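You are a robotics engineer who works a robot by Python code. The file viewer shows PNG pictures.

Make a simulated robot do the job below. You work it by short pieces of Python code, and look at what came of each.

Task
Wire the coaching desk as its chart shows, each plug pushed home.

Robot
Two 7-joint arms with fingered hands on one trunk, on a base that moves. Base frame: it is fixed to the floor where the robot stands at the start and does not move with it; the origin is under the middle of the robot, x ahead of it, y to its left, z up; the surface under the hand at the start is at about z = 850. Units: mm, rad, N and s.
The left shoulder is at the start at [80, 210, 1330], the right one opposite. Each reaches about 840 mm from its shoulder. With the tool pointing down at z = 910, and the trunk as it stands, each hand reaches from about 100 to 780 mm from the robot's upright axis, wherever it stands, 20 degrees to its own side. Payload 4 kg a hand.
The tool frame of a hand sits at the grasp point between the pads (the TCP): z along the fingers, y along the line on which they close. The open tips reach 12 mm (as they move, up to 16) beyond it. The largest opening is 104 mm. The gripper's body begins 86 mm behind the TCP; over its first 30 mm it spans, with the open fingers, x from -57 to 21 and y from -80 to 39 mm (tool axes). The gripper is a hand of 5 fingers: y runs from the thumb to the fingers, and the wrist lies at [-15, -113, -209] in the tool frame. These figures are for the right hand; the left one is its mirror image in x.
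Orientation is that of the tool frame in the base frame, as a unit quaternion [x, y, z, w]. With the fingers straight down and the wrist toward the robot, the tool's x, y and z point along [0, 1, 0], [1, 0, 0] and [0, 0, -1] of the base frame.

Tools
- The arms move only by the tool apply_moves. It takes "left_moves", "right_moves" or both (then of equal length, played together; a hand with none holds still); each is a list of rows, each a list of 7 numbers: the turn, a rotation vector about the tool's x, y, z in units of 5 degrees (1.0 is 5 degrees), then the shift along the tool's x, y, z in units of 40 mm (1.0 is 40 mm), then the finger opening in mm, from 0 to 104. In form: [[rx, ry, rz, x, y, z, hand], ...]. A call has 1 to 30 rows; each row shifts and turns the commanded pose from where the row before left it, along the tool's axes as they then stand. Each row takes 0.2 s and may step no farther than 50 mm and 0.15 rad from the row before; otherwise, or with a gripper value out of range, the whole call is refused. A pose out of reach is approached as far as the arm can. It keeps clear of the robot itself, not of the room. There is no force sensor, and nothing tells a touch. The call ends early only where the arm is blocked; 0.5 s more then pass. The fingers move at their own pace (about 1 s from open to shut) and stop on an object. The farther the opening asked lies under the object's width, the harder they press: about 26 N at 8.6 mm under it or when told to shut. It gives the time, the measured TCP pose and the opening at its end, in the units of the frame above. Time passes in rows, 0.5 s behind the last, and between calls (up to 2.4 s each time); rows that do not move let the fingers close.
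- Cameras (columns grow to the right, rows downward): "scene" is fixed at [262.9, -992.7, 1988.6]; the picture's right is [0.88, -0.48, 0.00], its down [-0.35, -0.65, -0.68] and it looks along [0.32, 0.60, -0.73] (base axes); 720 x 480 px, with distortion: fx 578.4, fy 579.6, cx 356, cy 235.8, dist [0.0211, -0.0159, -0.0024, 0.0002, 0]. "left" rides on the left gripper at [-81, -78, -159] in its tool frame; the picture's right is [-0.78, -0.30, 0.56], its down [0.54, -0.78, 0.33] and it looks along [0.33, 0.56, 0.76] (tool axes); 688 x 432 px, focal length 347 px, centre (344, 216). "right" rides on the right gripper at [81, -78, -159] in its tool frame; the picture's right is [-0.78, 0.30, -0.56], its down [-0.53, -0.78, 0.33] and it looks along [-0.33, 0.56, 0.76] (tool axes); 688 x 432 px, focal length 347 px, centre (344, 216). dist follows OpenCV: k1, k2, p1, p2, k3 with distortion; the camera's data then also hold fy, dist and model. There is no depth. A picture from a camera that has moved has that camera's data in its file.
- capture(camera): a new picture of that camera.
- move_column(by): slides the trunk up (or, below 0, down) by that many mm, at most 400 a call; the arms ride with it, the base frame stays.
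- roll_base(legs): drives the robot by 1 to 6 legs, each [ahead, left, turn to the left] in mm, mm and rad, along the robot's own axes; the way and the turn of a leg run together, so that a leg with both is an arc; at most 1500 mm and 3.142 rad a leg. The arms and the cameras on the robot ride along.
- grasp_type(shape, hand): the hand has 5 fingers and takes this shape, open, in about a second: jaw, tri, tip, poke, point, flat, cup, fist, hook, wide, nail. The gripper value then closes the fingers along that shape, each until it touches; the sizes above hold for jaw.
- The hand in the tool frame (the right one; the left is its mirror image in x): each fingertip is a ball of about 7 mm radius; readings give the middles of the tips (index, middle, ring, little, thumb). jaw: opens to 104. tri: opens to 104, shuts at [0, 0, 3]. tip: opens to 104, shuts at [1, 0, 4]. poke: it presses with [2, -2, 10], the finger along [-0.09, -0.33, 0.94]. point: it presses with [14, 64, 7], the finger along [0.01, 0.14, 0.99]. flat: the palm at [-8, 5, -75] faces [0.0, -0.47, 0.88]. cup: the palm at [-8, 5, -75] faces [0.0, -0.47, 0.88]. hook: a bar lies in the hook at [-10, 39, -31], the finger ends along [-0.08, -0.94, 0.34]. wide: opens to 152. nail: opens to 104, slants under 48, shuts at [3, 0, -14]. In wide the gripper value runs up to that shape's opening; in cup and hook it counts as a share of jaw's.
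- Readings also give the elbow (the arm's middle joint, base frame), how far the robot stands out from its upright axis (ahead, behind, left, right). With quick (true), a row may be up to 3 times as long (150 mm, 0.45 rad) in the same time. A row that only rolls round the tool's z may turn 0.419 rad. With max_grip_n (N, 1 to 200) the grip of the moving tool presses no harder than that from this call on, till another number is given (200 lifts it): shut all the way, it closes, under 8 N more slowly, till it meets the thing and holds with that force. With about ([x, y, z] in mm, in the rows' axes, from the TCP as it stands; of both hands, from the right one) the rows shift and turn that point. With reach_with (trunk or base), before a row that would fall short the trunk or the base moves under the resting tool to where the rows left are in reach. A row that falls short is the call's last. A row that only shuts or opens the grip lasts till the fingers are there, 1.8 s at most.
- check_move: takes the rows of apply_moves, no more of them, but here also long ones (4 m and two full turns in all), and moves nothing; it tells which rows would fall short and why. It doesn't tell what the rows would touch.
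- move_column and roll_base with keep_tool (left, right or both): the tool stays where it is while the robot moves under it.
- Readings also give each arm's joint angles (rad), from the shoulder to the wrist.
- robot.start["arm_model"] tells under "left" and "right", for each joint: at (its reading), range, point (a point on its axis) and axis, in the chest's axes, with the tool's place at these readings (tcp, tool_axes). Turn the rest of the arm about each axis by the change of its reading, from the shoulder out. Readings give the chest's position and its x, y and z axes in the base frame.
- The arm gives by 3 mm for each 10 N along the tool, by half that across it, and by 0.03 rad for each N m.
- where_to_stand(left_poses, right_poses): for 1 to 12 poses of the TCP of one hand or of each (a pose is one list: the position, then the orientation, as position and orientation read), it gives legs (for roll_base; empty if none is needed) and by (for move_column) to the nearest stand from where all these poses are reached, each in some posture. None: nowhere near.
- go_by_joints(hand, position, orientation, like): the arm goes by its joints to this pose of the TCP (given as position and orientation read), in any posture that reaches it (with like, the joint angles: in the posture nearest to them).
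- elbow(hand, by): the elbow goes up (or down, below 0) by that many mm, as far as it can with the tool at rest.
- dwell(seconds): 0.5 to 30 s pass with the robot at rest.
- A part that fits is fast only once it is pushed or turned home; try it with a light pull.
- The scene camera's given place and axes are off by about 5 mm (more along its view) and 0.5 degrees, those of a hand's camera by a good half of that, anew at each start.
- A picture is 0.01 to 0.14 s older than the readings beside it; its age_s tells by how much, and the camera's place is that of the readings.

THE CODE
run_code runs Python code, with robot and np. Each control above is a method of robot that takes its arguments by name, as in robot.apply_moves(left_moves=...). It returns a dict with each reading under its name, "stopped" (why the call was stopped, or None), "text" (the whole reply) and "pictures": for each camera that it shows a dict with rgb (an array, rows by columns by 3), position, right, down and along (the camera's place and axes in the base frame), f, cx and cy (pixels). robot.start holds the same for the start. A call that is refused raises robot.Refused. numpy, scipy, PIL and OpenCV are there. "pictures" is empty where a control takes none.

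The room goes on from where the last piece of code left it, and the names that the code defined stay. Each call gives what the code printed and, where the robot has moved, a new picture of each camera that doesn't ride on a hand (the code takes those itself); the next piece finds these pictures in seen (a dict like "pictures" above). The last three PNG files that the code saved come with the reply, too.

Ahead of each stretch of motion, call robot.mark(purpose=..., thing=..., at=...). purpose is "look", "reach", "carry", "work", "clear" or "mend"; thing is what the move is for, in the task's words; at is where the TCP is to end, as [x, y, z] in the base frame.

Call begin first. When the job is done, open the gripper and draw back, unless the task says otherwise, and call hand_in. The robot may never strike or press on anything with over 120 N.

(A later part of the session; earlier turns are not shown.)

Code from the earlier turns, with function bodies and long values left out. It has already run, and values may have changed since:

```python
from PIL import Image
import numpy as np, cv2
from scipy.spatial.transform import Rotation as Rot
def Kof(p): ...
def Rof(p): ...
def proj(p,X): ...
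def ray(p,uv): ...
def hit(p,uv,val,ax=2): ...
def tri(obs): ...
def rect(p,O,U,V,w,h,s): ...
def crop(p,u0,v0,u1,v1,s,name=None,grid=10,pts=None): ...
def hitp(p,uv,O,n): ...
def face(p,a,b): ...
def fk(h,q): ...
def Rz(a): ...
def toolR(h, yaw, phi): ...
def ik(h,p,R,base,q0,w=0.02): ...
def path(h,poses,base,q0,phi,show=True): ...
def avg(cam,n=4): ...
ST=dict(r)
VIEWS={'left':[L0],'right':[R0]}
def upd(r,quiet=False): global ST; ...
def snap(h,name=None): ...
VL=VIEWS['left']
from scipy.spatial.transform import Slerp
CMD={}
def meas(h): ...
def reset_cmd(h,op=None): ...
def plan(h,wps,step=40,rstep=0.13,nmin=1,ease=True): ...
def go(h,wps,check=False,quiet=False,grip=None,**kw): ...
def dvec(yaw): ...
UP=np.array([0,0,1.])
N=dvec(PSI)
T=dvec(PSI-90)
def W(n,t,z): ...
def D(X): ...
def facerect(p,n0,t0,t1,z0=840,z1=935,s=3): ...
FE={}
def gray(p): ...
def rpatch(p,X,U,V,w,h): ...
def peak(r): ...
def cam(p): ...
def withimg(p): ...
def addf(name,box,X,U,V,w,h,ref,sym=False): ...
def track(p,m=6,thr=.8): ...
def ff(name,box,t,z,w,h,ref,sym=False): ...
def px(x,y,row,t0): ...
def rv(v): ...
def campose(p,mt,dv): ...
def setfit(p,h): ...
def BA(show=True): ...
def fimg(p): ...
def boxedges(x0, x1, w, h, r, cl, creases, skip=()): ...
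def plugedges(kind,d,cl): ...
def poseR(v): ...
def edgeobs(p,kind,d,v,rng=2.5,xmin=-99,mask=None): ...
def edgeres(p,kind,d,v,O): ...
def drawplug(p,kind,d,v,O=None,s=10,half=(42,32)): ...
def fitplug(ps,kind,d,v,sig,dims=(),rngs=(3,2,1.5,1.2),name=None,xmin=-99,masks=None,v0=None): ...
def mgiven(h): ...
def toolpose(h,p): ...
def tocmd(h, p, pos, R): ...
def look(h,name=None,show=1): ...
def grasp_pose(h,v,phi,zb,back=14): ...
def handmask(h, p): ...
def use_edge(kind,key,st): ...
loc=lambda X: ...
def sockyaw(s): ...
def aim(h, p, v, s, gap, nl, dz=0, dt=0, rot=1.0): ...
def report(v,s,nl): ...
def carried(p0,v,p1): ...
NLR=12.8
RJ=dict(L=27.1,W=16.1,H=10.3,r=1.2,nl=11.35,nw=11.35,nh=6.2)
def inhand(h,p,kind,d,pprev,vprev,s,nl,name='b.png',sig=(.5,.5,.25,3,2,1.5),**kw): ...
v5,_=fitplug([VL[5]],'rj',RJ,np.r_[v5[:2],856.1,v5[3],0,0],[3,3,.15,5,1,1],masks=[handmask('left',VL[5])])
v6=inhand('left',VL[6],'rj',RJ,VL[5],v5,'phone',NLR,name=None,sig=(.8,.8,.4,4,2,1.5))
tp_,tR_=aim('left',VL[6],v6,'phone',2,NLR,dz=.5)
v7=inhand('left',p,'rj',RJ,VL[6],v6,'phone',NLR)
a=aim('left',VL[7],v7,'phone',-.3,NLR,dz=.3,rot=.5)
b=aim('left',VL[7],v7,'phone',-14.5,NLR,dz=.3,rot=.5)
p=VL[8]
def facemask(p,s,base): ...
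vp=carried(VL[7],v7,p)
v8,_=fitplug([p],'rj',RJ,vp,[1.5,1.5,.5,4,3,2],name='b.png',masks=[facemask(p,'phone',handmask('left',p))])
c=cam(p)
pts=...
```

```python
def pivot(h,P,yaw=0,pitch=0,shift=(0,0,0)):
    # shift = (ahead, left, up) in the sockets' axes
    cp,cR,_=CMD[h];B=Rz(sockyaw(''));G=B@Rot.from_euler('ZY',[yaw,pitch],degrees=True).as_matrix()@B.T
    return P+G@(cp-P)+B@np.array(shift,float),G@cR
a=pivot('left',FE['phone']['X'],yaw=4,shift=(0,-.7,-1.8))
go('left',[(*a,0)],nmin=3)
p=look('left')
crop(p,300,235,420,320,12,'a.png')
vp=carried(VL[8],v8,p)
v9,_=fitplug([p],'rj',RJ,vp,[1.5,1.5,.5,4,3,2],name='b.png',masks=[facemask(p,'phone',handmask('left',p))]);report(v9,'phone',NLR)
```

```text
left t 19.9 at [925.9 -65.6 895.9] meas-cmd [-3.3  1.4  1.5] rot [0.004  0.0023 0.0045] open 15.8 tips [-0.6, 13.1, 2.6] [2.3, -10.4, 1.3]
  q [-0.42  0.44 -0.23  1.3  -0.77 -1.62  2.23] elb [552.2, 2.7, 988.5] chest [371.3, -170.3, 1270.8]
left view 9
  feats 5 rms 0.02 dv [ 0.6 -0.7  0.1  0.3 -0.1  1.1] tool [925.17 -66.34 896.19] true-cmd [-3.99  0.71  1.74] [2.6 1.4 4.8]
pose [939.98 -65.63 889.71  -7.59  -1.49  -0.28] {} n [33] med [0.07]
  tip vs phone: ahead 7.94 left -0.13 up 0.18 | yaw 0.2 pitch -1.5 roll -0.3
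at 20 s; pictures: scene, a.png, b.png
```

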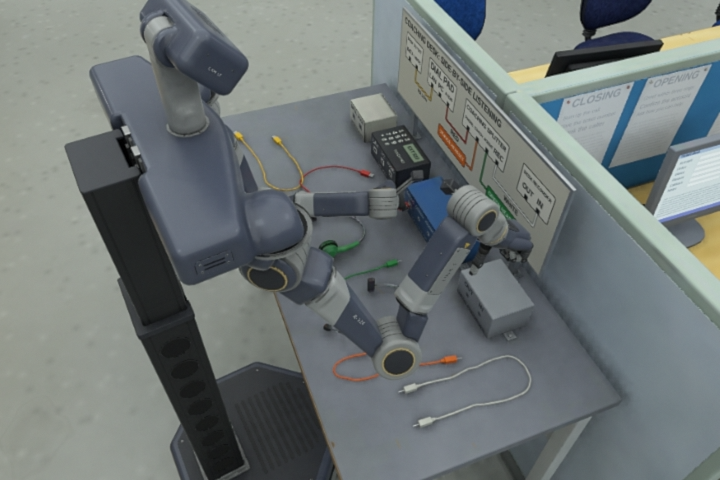

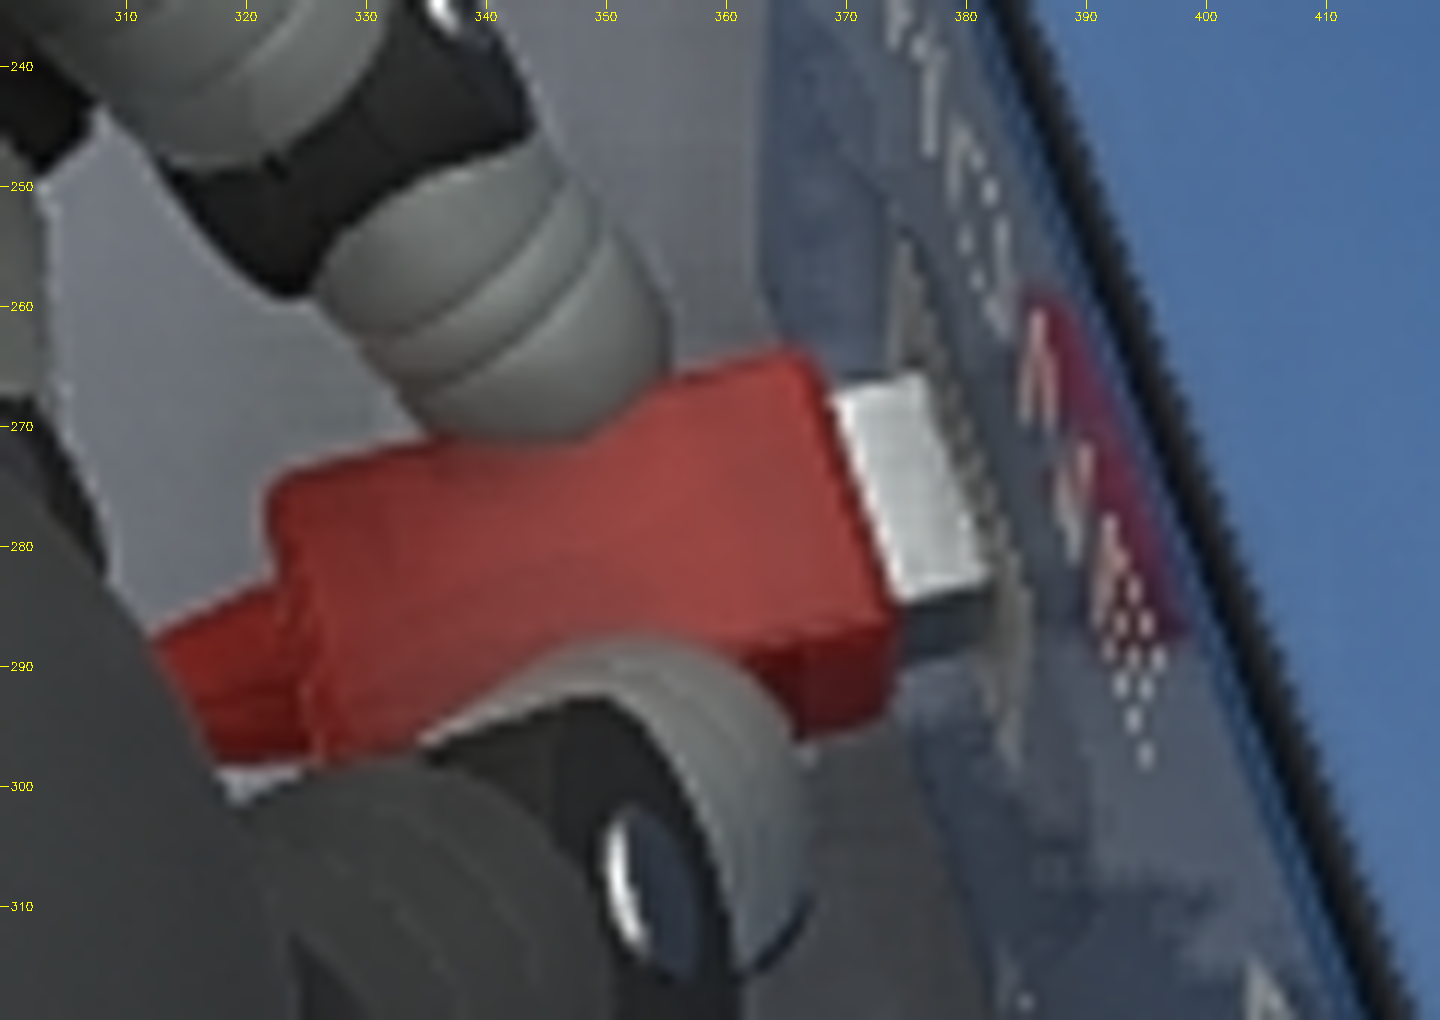

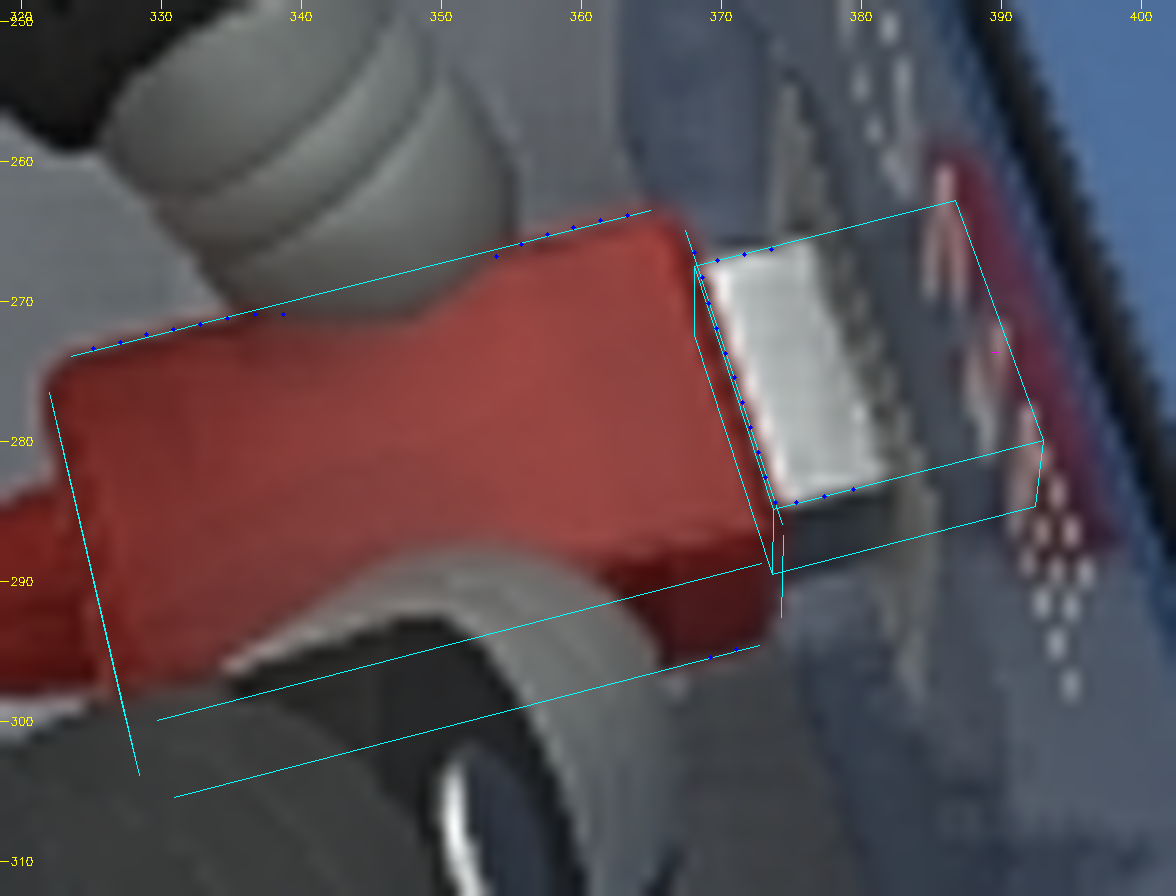

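```python
def seated(h,kind,d,s,nl,v,name='b.png'):
    pprev=VIEWS[h][-1];p=look(h)
    vp=np.array(v,float);vc=carried(pprev,v,p)
    best=None
    for v0 in (vp,vc):
        v1,_=fitplug([p],kind,d,v0,[3,1.5,.4,4,3,2],masks=[facemask(p,s,handmask(h,p))],name=name,v0=np.r_[v0[:2],FE[s]['X'][2],v0[3:]]);report(v1,s,nl)
    crop(p,284,235,404,320,12,'a.png') if h=='right' else crop(p,300,235,420,320,12,'a.png')
    return v1
a=pivot('left',FE['phone']['X'],shift=(3,0,-.5))
go('left',[(*a,0)],nmin=3)
v10=seated('left','rj',RJ,'phone',NLR,v9)
```

```text
left t 21.3 at [927.2 -66.9 895.2] meas-cmd [-4.9  0.6  1.3] rot [0.0046 0.0023 0.0025] open 15.9 tips [-0.6, 13.1, 2.6] [-0.4, -11.5, 0.8]
  q [-0.42  0.45 -0.22  1.29 -0.77 -1.62  2.23] elb [553.3, -0.9, 992.3] chest [370.9, -168.1, 1270.8]
left view 10
  feats 4 rms 0.02 dv [-0.8  0.8 -0.6 -1.4  0.8  0.4] tool [927.88 -67.17 895.88] true-cmd [-4.25  0.28  1.94] [2.4 2.5 3.2]
pose [939.8  -66.03 889.73  -5.57  -1.93   0.13] {} n [17] med [0.18]
  tip vs phone: ahead 7.59 left -0.27 up 0.45 | yaw 2.2 pitch -1.9 roll 0.1
pose [943.54 -66.   889.69  -4.42  -1.06  -0.25] {} n [20] med [0.08]
  tip vs phone: ahead 11.29 left 0.53 up 0.22 | yaw 3.4 pitch -1.1 roll -0.3
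at 21 s; pictures: scene, b.png, a.png
```

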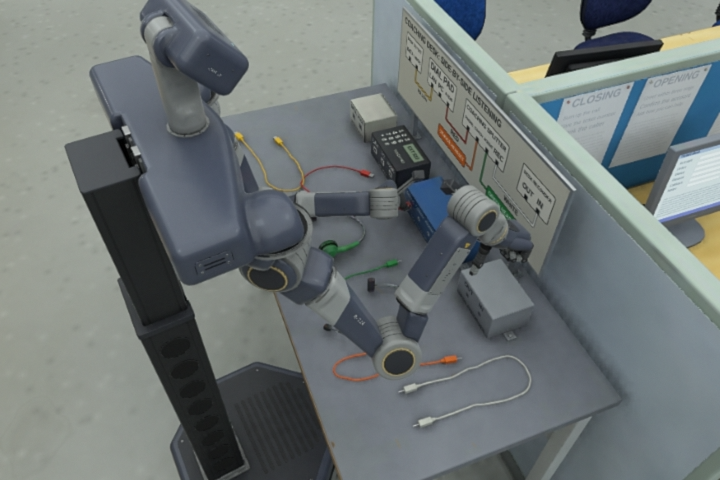

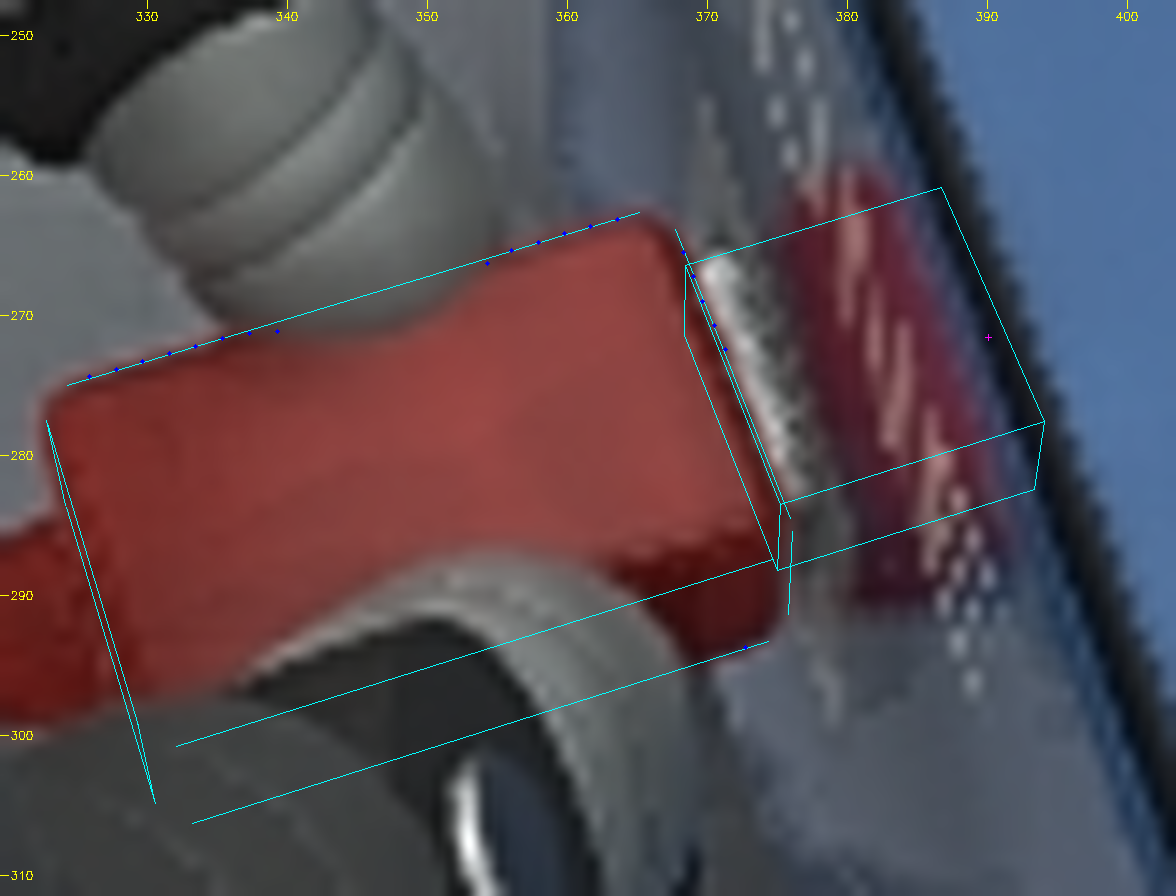

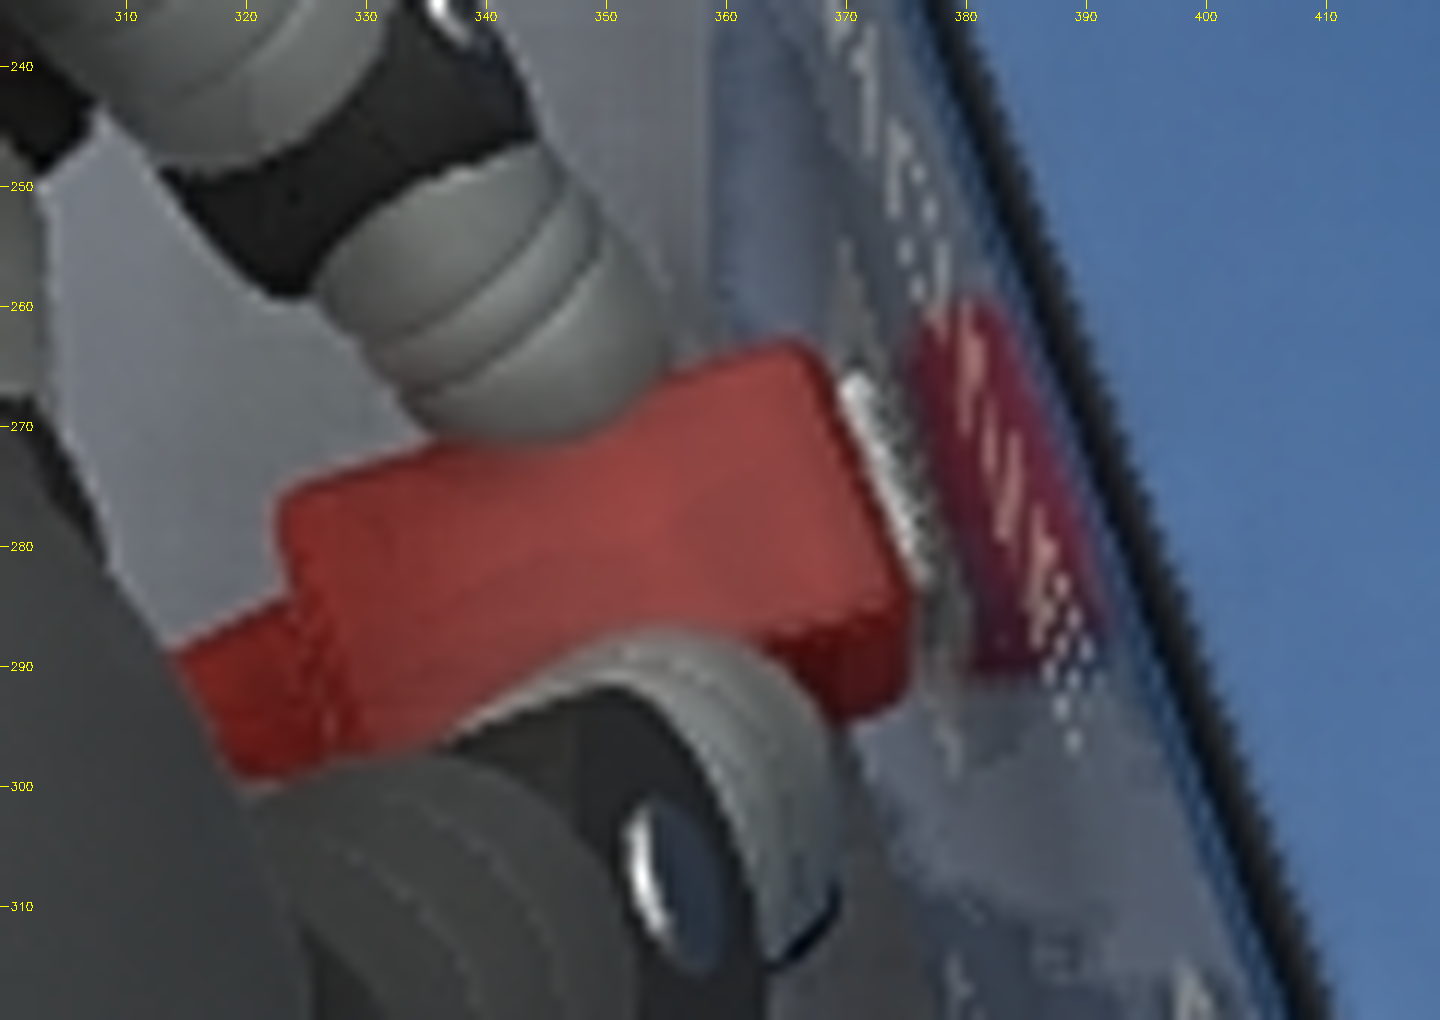

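```python
def seated(h,kind,d,s,nl,v,name='b.png'):
    pprev=VIEWS[h][-1];p=look(h)
    v0=carried(pprev,v,p)
    v1,_=fitplug([p],kind,d,v0,[3,1.5,.4,4,3,2],masks=[facemask(p,s,handmask(h,p))],name=name,v0=np.r_[v0[:2],FE[s]['X'][2],v0[3:]]);report(v1,s,nl)
    crop(p,268,235,388,320,12,'a.png') if h=='right' else crop(p,300,235,420,320,12,'a.png')
    return v1
a=pivot('left',FE['phone']['X'],shift=(3,.6,-.2))
go('left',[(*a,0)],nmin=3)
v11=seated('left','rj',RJ,'phone',NLR,v10)
```

```text
left t 22.3 at [928.6 -67.5 895.8] meas-cmd [-6.6 -0.2  2.1] rot [0.0027 0.0048 0.002 ] open 15.9 tips [-0.6, 13.1, 2.6] [-0.4, -11.5, 0.8]
  q [-0.42  0.45 -0.22  1.29 -0.77 -1.62  2.23] elb [554.7, -1.8, 992.6] chest [370.5, -168.2, 1270.8]
left view 11
  feats 4 rms 0.01 dv [-0.2  0.3  0.3  0.9 -0.5 -0.3] tool [929.43 -67.1  896.15] true-cmd [-5.75  0.17  2.41] [3.1 3.7 2.6]
pose [945.08 -66.04 889.54  -5.63  -0.77   0.14] {} n [14] med [0.07]
  tip vs phone: ahead 12.75 left 0.43 up 0.11 | yaw 2.2 pitch -0.8 roll 0.1
at 22 s; pictures: scene, b.png, a.png
```

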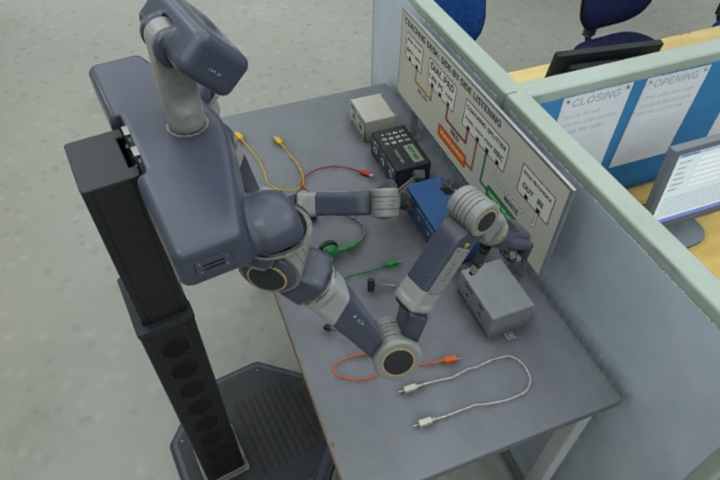

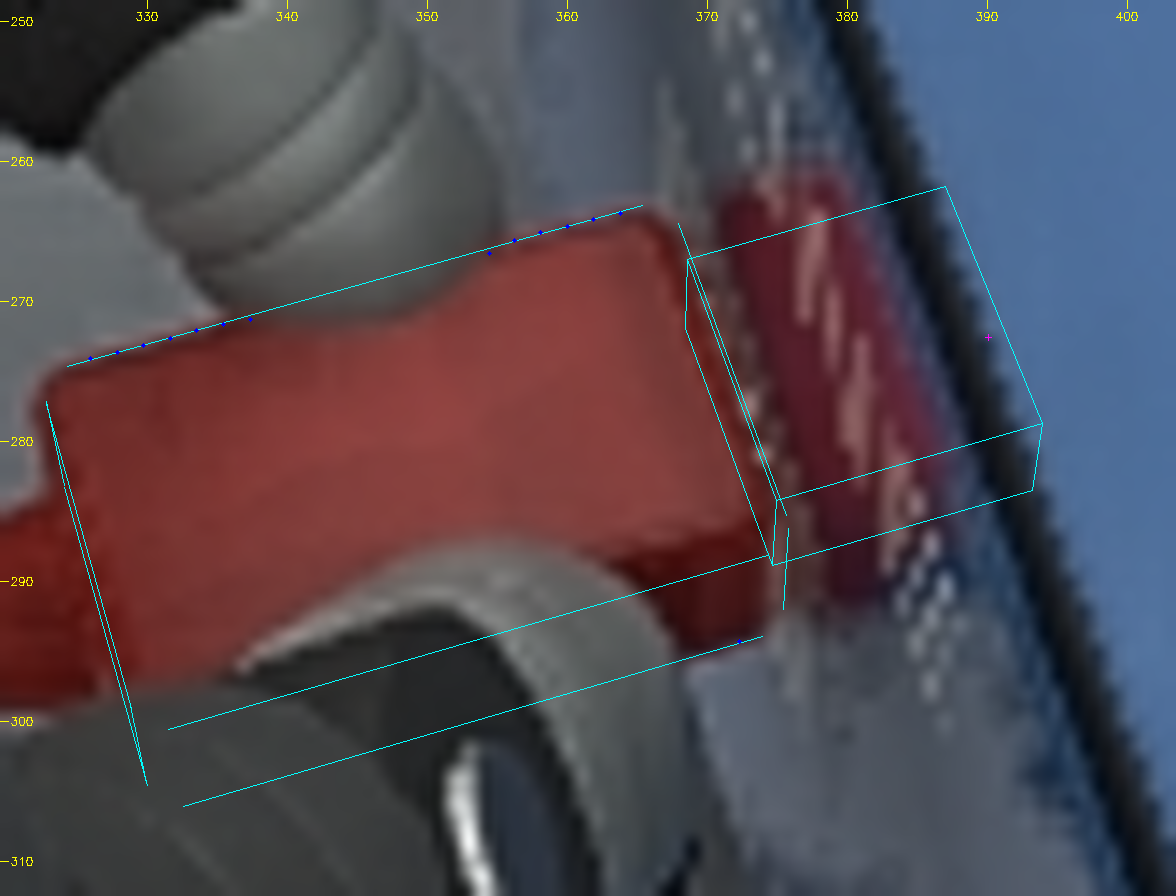

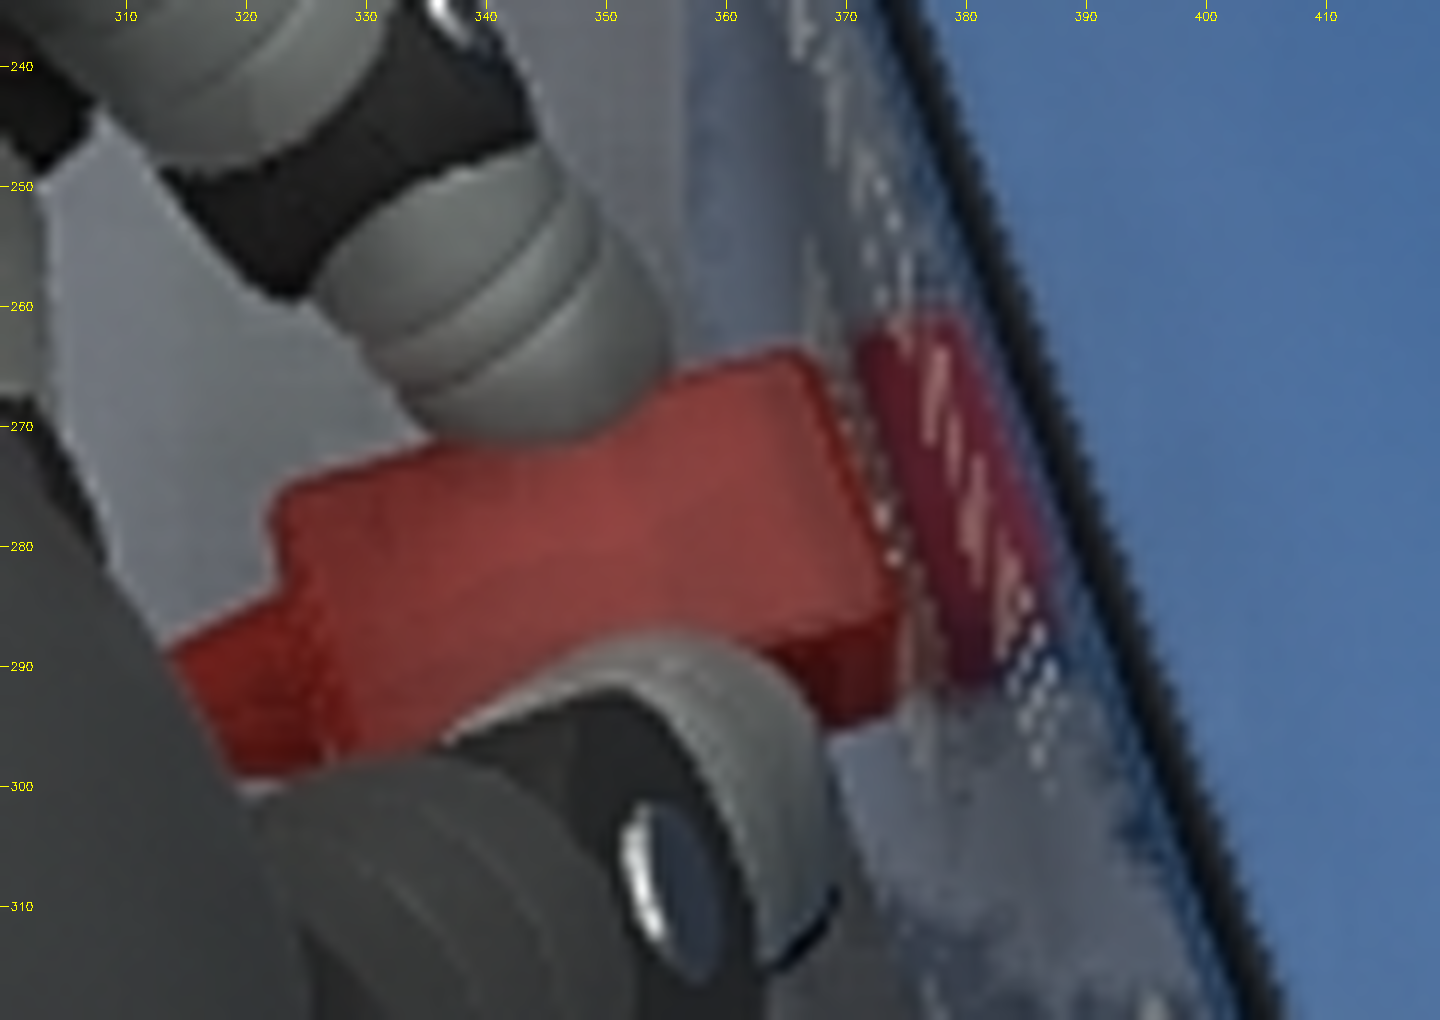

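```python
a=pivot('left',FE['phone']['X'],shift=(-7.6,0,2))
go('left',[(*a,0)],nmin=3,step=4)
v12=seated('left','rj',RJ,'phone',NLR,v11)
```

```text
left t 23.3 at [927.  -67.6 896.2] meas-cmd [-0.7 -1.4  0.5] rot [ 0.0018  0.0005 -0.0025] open 15.8 tips [-0.6, 13.1, 2.6] [-1.5, -10.2, 2.5]
  q [-0.42  0.44 -0.23  1.31 -0.77 -1.62  2.22] elb [551.0, 5.6, 991.1] chest [373.0, -169.6, 1269.8]
left view 12
  feats 4 rms 0.01 dv [-0.1 -0.1 -0.3 -0.6  0.5  0.1] tool [927.7  -66.7  896.34] true-cmd [ 0.05 -0.46  0.6 ] [ 1.4 -0.1 -2.2]
pose [943.37 -65.81 889.62  -5.6   -1.09   0.07] {} n [14] med [0.07]
  tip vs phone: ahead 11.03 left 0.39 up 0.24 | yaw 2.2 pitch -1.1 roll 0.1
at 23 s; pictures: scene, b.png, a.png
```

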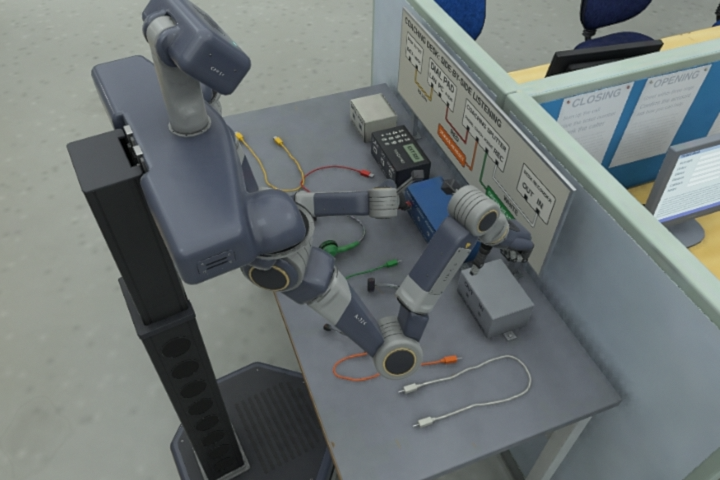

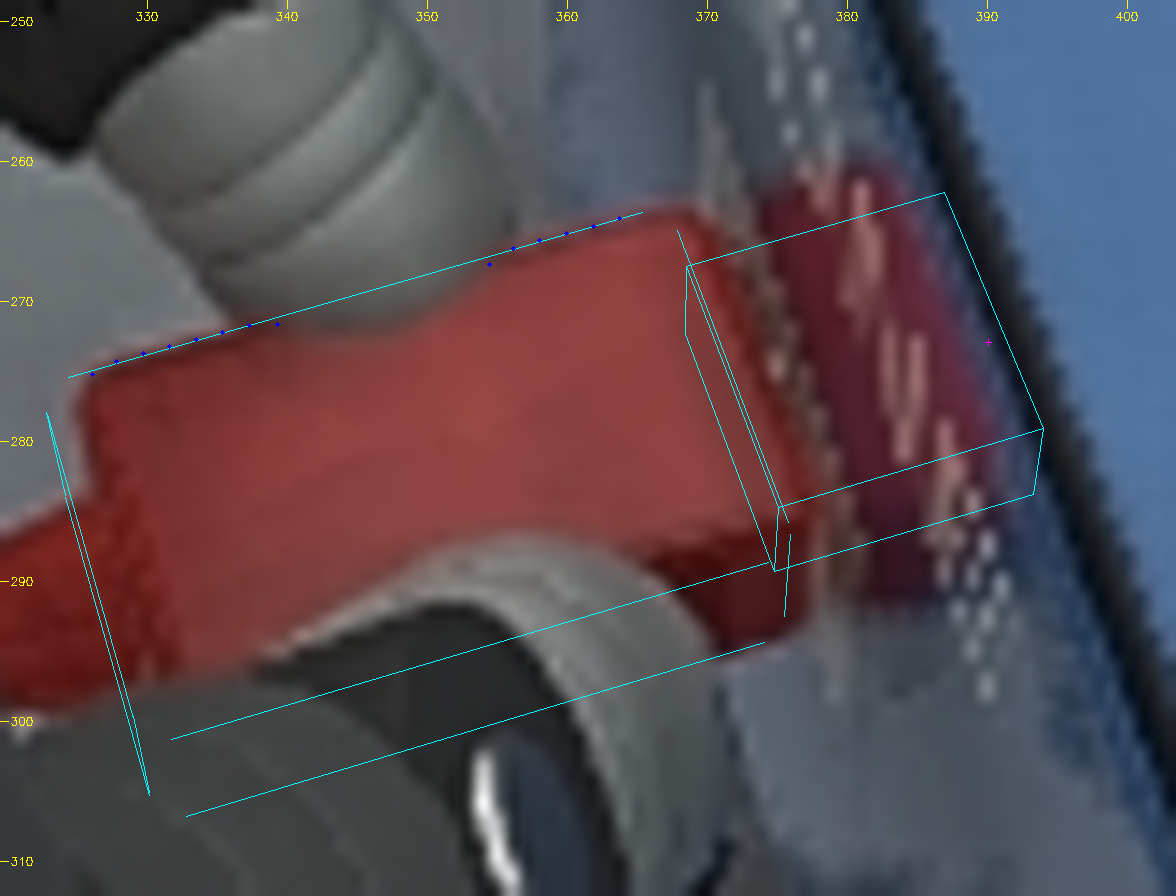

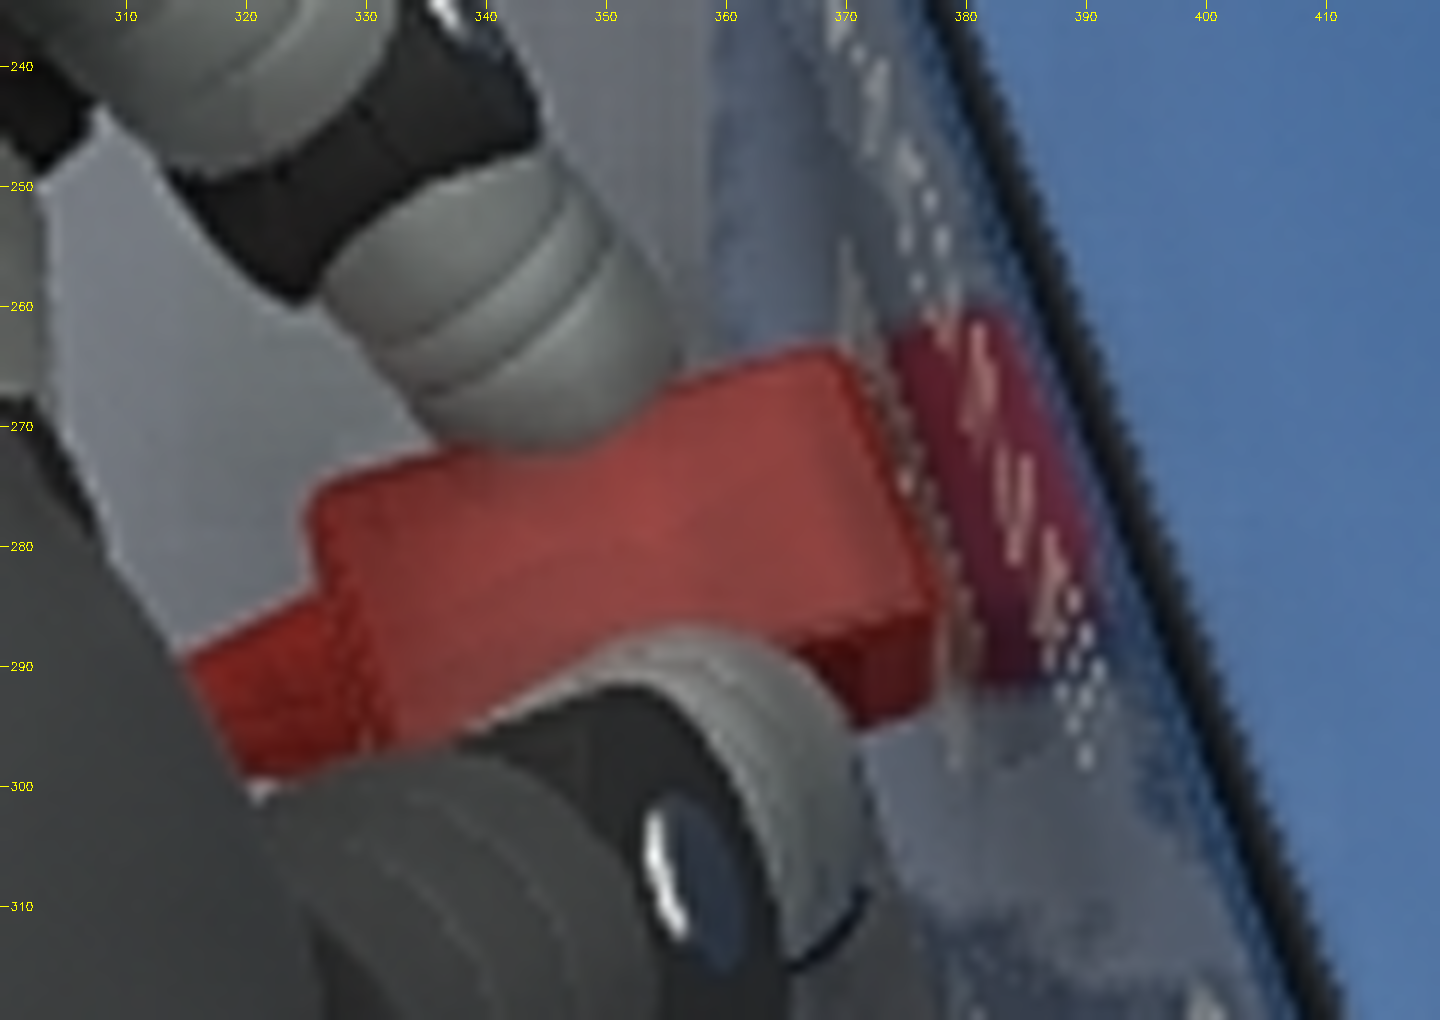

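```python
a=pivot('left',FE['phone']['X'],shift=(-1.6,0,0))
go('left',[(*a,0)],nmin=2)
p=look('left')
a=crop(VL[12],335,245,395,305,12);b=crop(p,335,245,395,305,12)
Image.fromarray(np.hstack([a,b])).save('a.png')
vv,_=fitplug([VL[7]],'rj',RJ,[928.36,125.5,856,-54,0,0],[5,5,.1,10,1,1],name='c.png',rngs=(4,3,2,1.5))
v_r1,_=fitplug([p],'rj',RJ,vv,[5,5,.1,10,1,1],name='b.png',rngs=(4,3,2,1.5))
```

```text
left t 23.9 at [926.5 -67.3 896. ] meas-cmd [ 0.4 -1.3  0.3] rot [ 0.0017 -0.002  -0.0025] open 15.8 tips [-0.6, 13.1, 2.6] [-2.7, -12.3, 2.0]
  q [-0.42  0.43 -0.23  1.32 -0.77 -1.62  2.22] elb [549.6, 3.3, 989.0] chest [373.2, -169.7, 1269.8]
left view 13
  feats 4 rms 0.02 dv [-0.4  0.3 -0.3 -0.3  0.6 -0.3] tool [927.09 -66.55 896.29] true-cmd [ 1.03 -0.53  0.54] [ 1.2 -1.1 -2.5]
pose [928.01 124.45 856.01 -55.96   0.98   0.82] {} n [44] med [0.11]
pose [928.   124.64 856.03 -56.34   1.61   1.02] {} n [42] med [0.11]
at 24 s; pictures: scene, a.png, c.png, b.png
```

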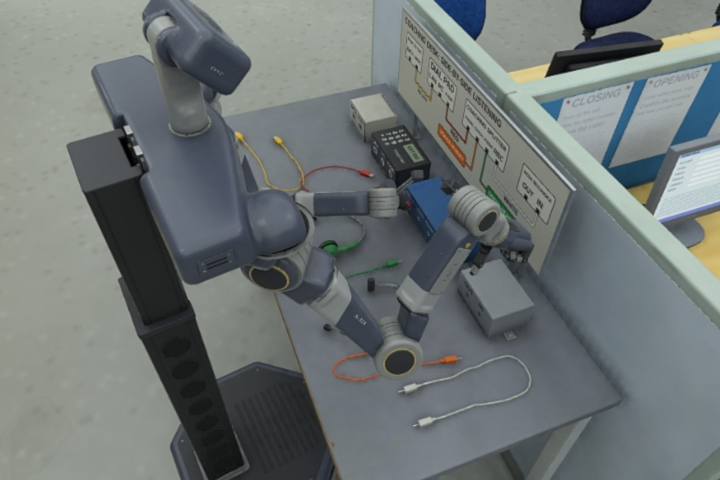

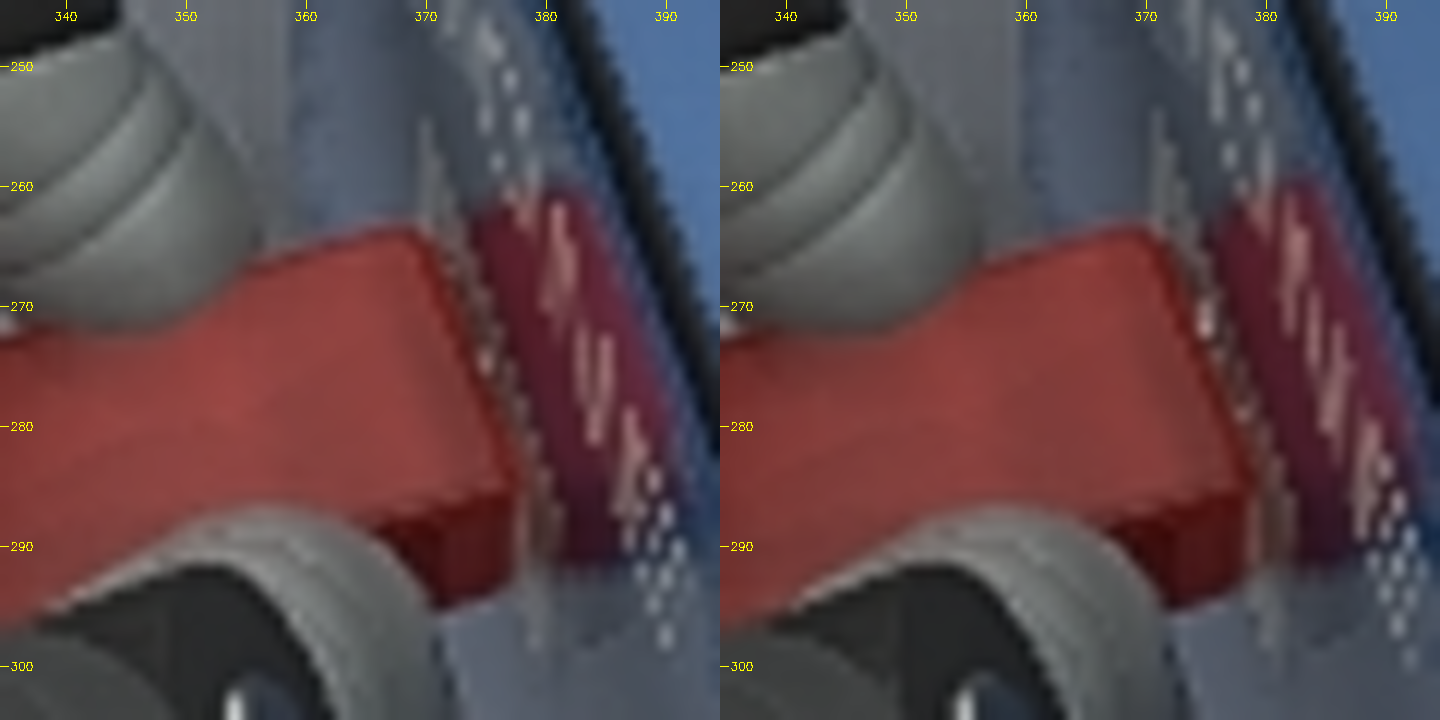

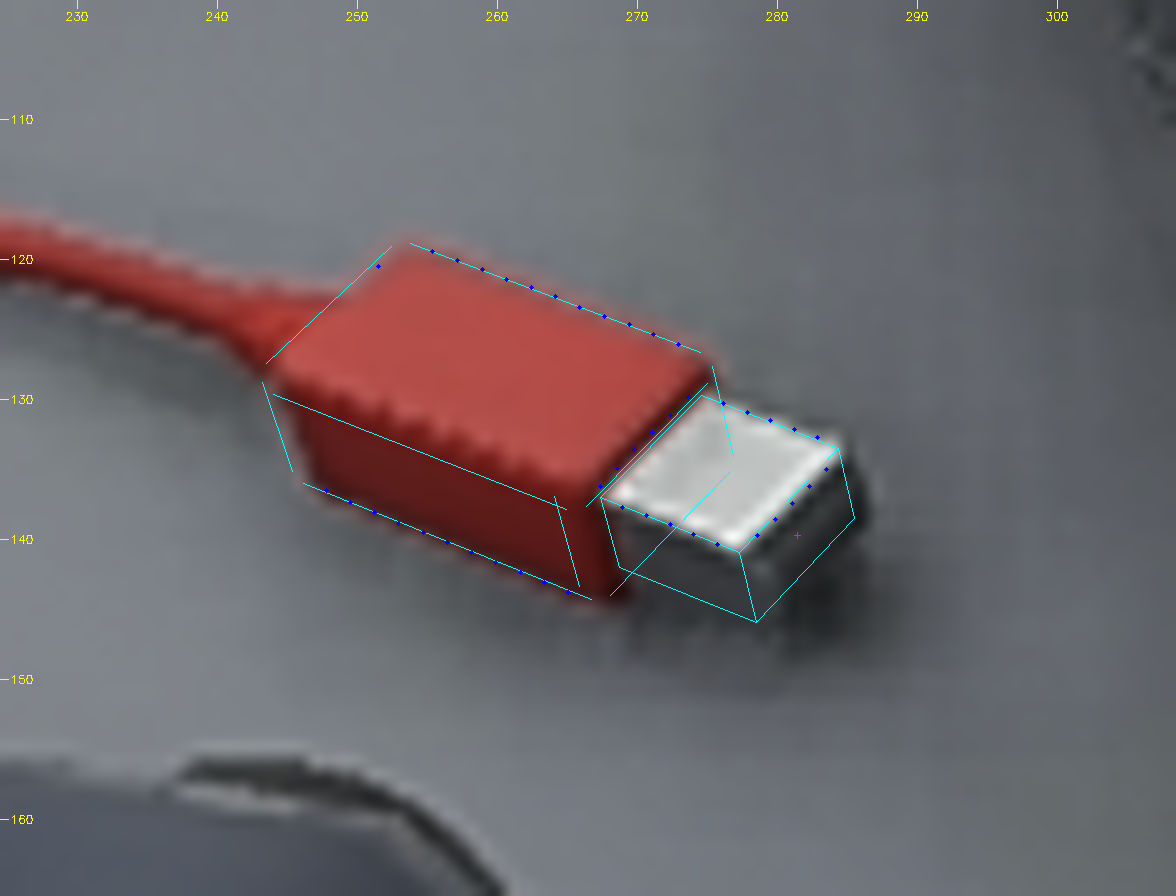

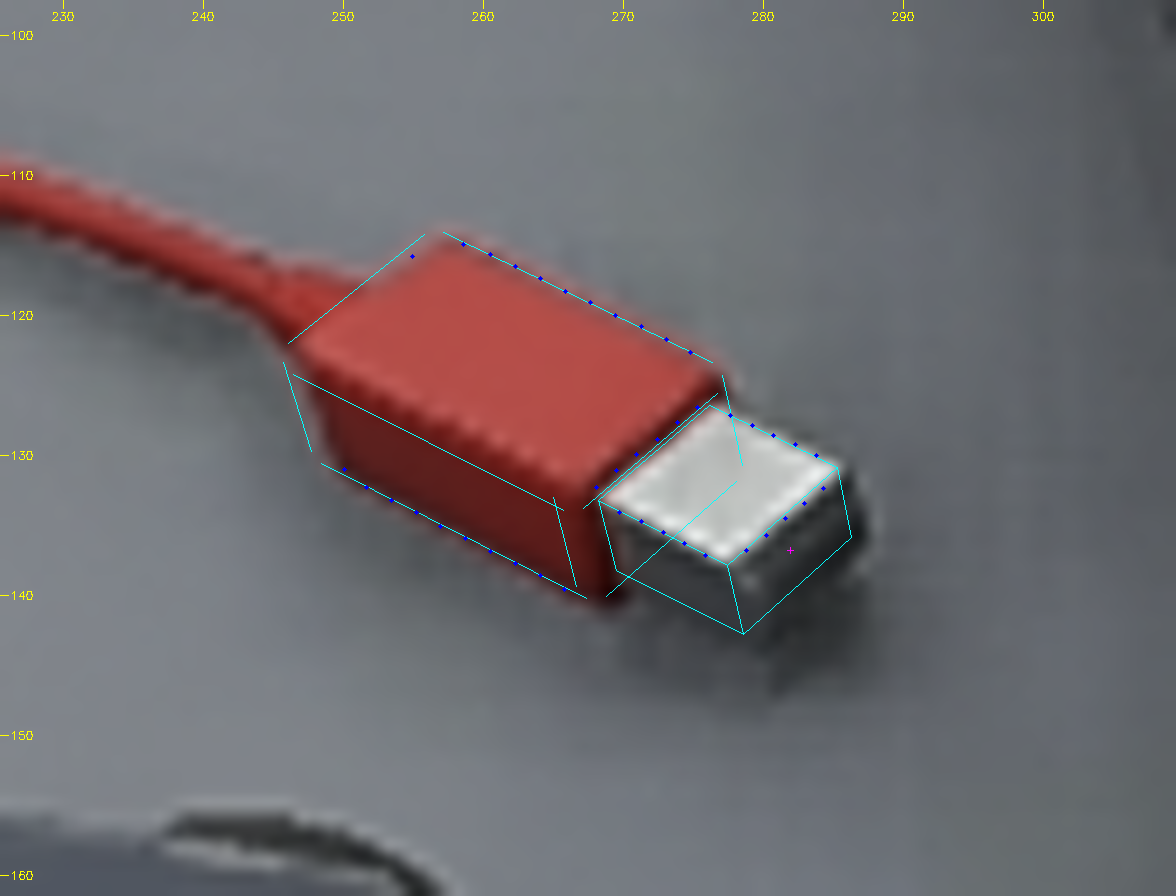

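```python
def release(h,op=36):
    cp,cR,_=CMD[h]
    robot.mark(purpose='clear',thing='plug',at=[float(x) for x in cp])
    rows=[[0,0,0,0,0,0,op]]
    r=robot.apply_moves(**{h+'_moves':rows});upd(r,True);CMD[h][2]=op
    print('released, opening',r[h+'_opening'])
OFF={'left':np.array([0,0,.6]),'right':np.zeros(3)}
release('left')
cp,cR,_=CMD['left']
gp,gR=grasp_pose('left',v_r1,35,857.8);gp=gp-OFF['left']
mid=Slerp([0,1],Rot.from_matrix([cR,gR]))
wps=[(cp+28*UP-12*N,cR,36),((cp+gp)/2+55*UP-25*N,mid(.55).as_matrix(),36),(gp+35*UP-6*dvec(v_r1[3]),gR,36)]
robot.mark(purpose='reach',thing='red lead, second plug',at=[float(x) for x in gp])
rows,end=plan('left',wps,step=36);CMD0=CMD['left'];CMD['left']=end
rows2,end2=plan('left',[(gp,gR,33)],step=12);CMD['left']=CMD0
print(len(rows+rows2),robot.check_move(left_moves=rows+rows2)['text'])
def go2(h,segs,quiet=False,check=False):
    # segs: list of (waypoints, plan options), played as one flowing call
    c0=CMD[h];rows=[]
    for wps,kw in segs:
        r_,CMD[h]=plan(h,wps,**kw);rows+=r_
    end=CMD[h];CMD[h]=c0
    if check:
        print(len(rows),'rows:',robot.check_move(**{h+'_moves':rows[:30]})['text']);return
    for i in range(0,len(rows),30):
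        r=robot.apply_moves(**{h+'_moves':rows[i:i+30]});upd(r,True)
        if r['stopped']: print(r['text']);break
    CMD[h]=end;p,R=meas(h)
    print(h,'t',r['time_s'],'at',p,'meas-cmd',(p-end[0]).round(1),'rot',Rot.from_matrix(R@end[1].T).as_rotvec().round(4),'open',r[h+'_opening'],'tips',r[h+'_fingertips'][0],r[h+'_fingertips'][4])
    if not quiet: print('  q',np.round(r[h+'_joint angles'],2),'elb',r[h+'_elbow'],'chest',r['chest position'])
    return r
go2('left',[(wps,dict(step=36)),([(gp,gR,33)],dict(step=12))])
p=look('left','l.png')
vg,_=fitplug([p],'rj',RJ,v_r1,[3,3,.1,5,1,1],name='b.png')
def pinchoff(h,p,v):
    tp,tR=toolpose(h,p);m=tp+tR@((p['tips'][0]+p['tips'][4])/2);print('  pinch middle in plug frame',(poseR(v).T@(m-v[:3])).round(1))
pinchoff('left',p,vg)
```

```text
released, opening 35.6
13 every row is in reach
left fingertips at the last pose, as now bent (base frame): [[940.0, 151.0, 857.0], [895.0, 166.0, 894.0], [882.0, 179.0, 892.0], [874.0, 190.0, 891.0], [897.0, 123.0, 857.0]]
left t 28.5 at [917.6 142.3 862.4] meas-cmd [-1.5  3.3  2.3] rot [-0.0038 -0.0026 -0.0003] open 34.8 tips [-1.2, 23.9, 3.8] [-1.0, -25.3, 2.7]
  q [ 0.3   0.2   0.18  1.49  0.47 -0.96  0.18] elb [487.3, 48.7, 972.2] chest [372.0, -169.4, 1270.5]
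left view 14
  feats 18 rms 0.02 dv [-2.2  0.4  0.7  0.2 -0.8  1.1] tool [918.37 141.81 861.99] true-cmd [-0.7   2.85  1.92] [-1.6 -2.4  1.6]
pose [928.24 123.71 856.04 -57.37   1.55  -0.55] {} n [80] med [0.04]
  pinch middle in plug frame [-17.9   0.8   3.5]
at 28 s; pictures: scene, l.png, b.png
```

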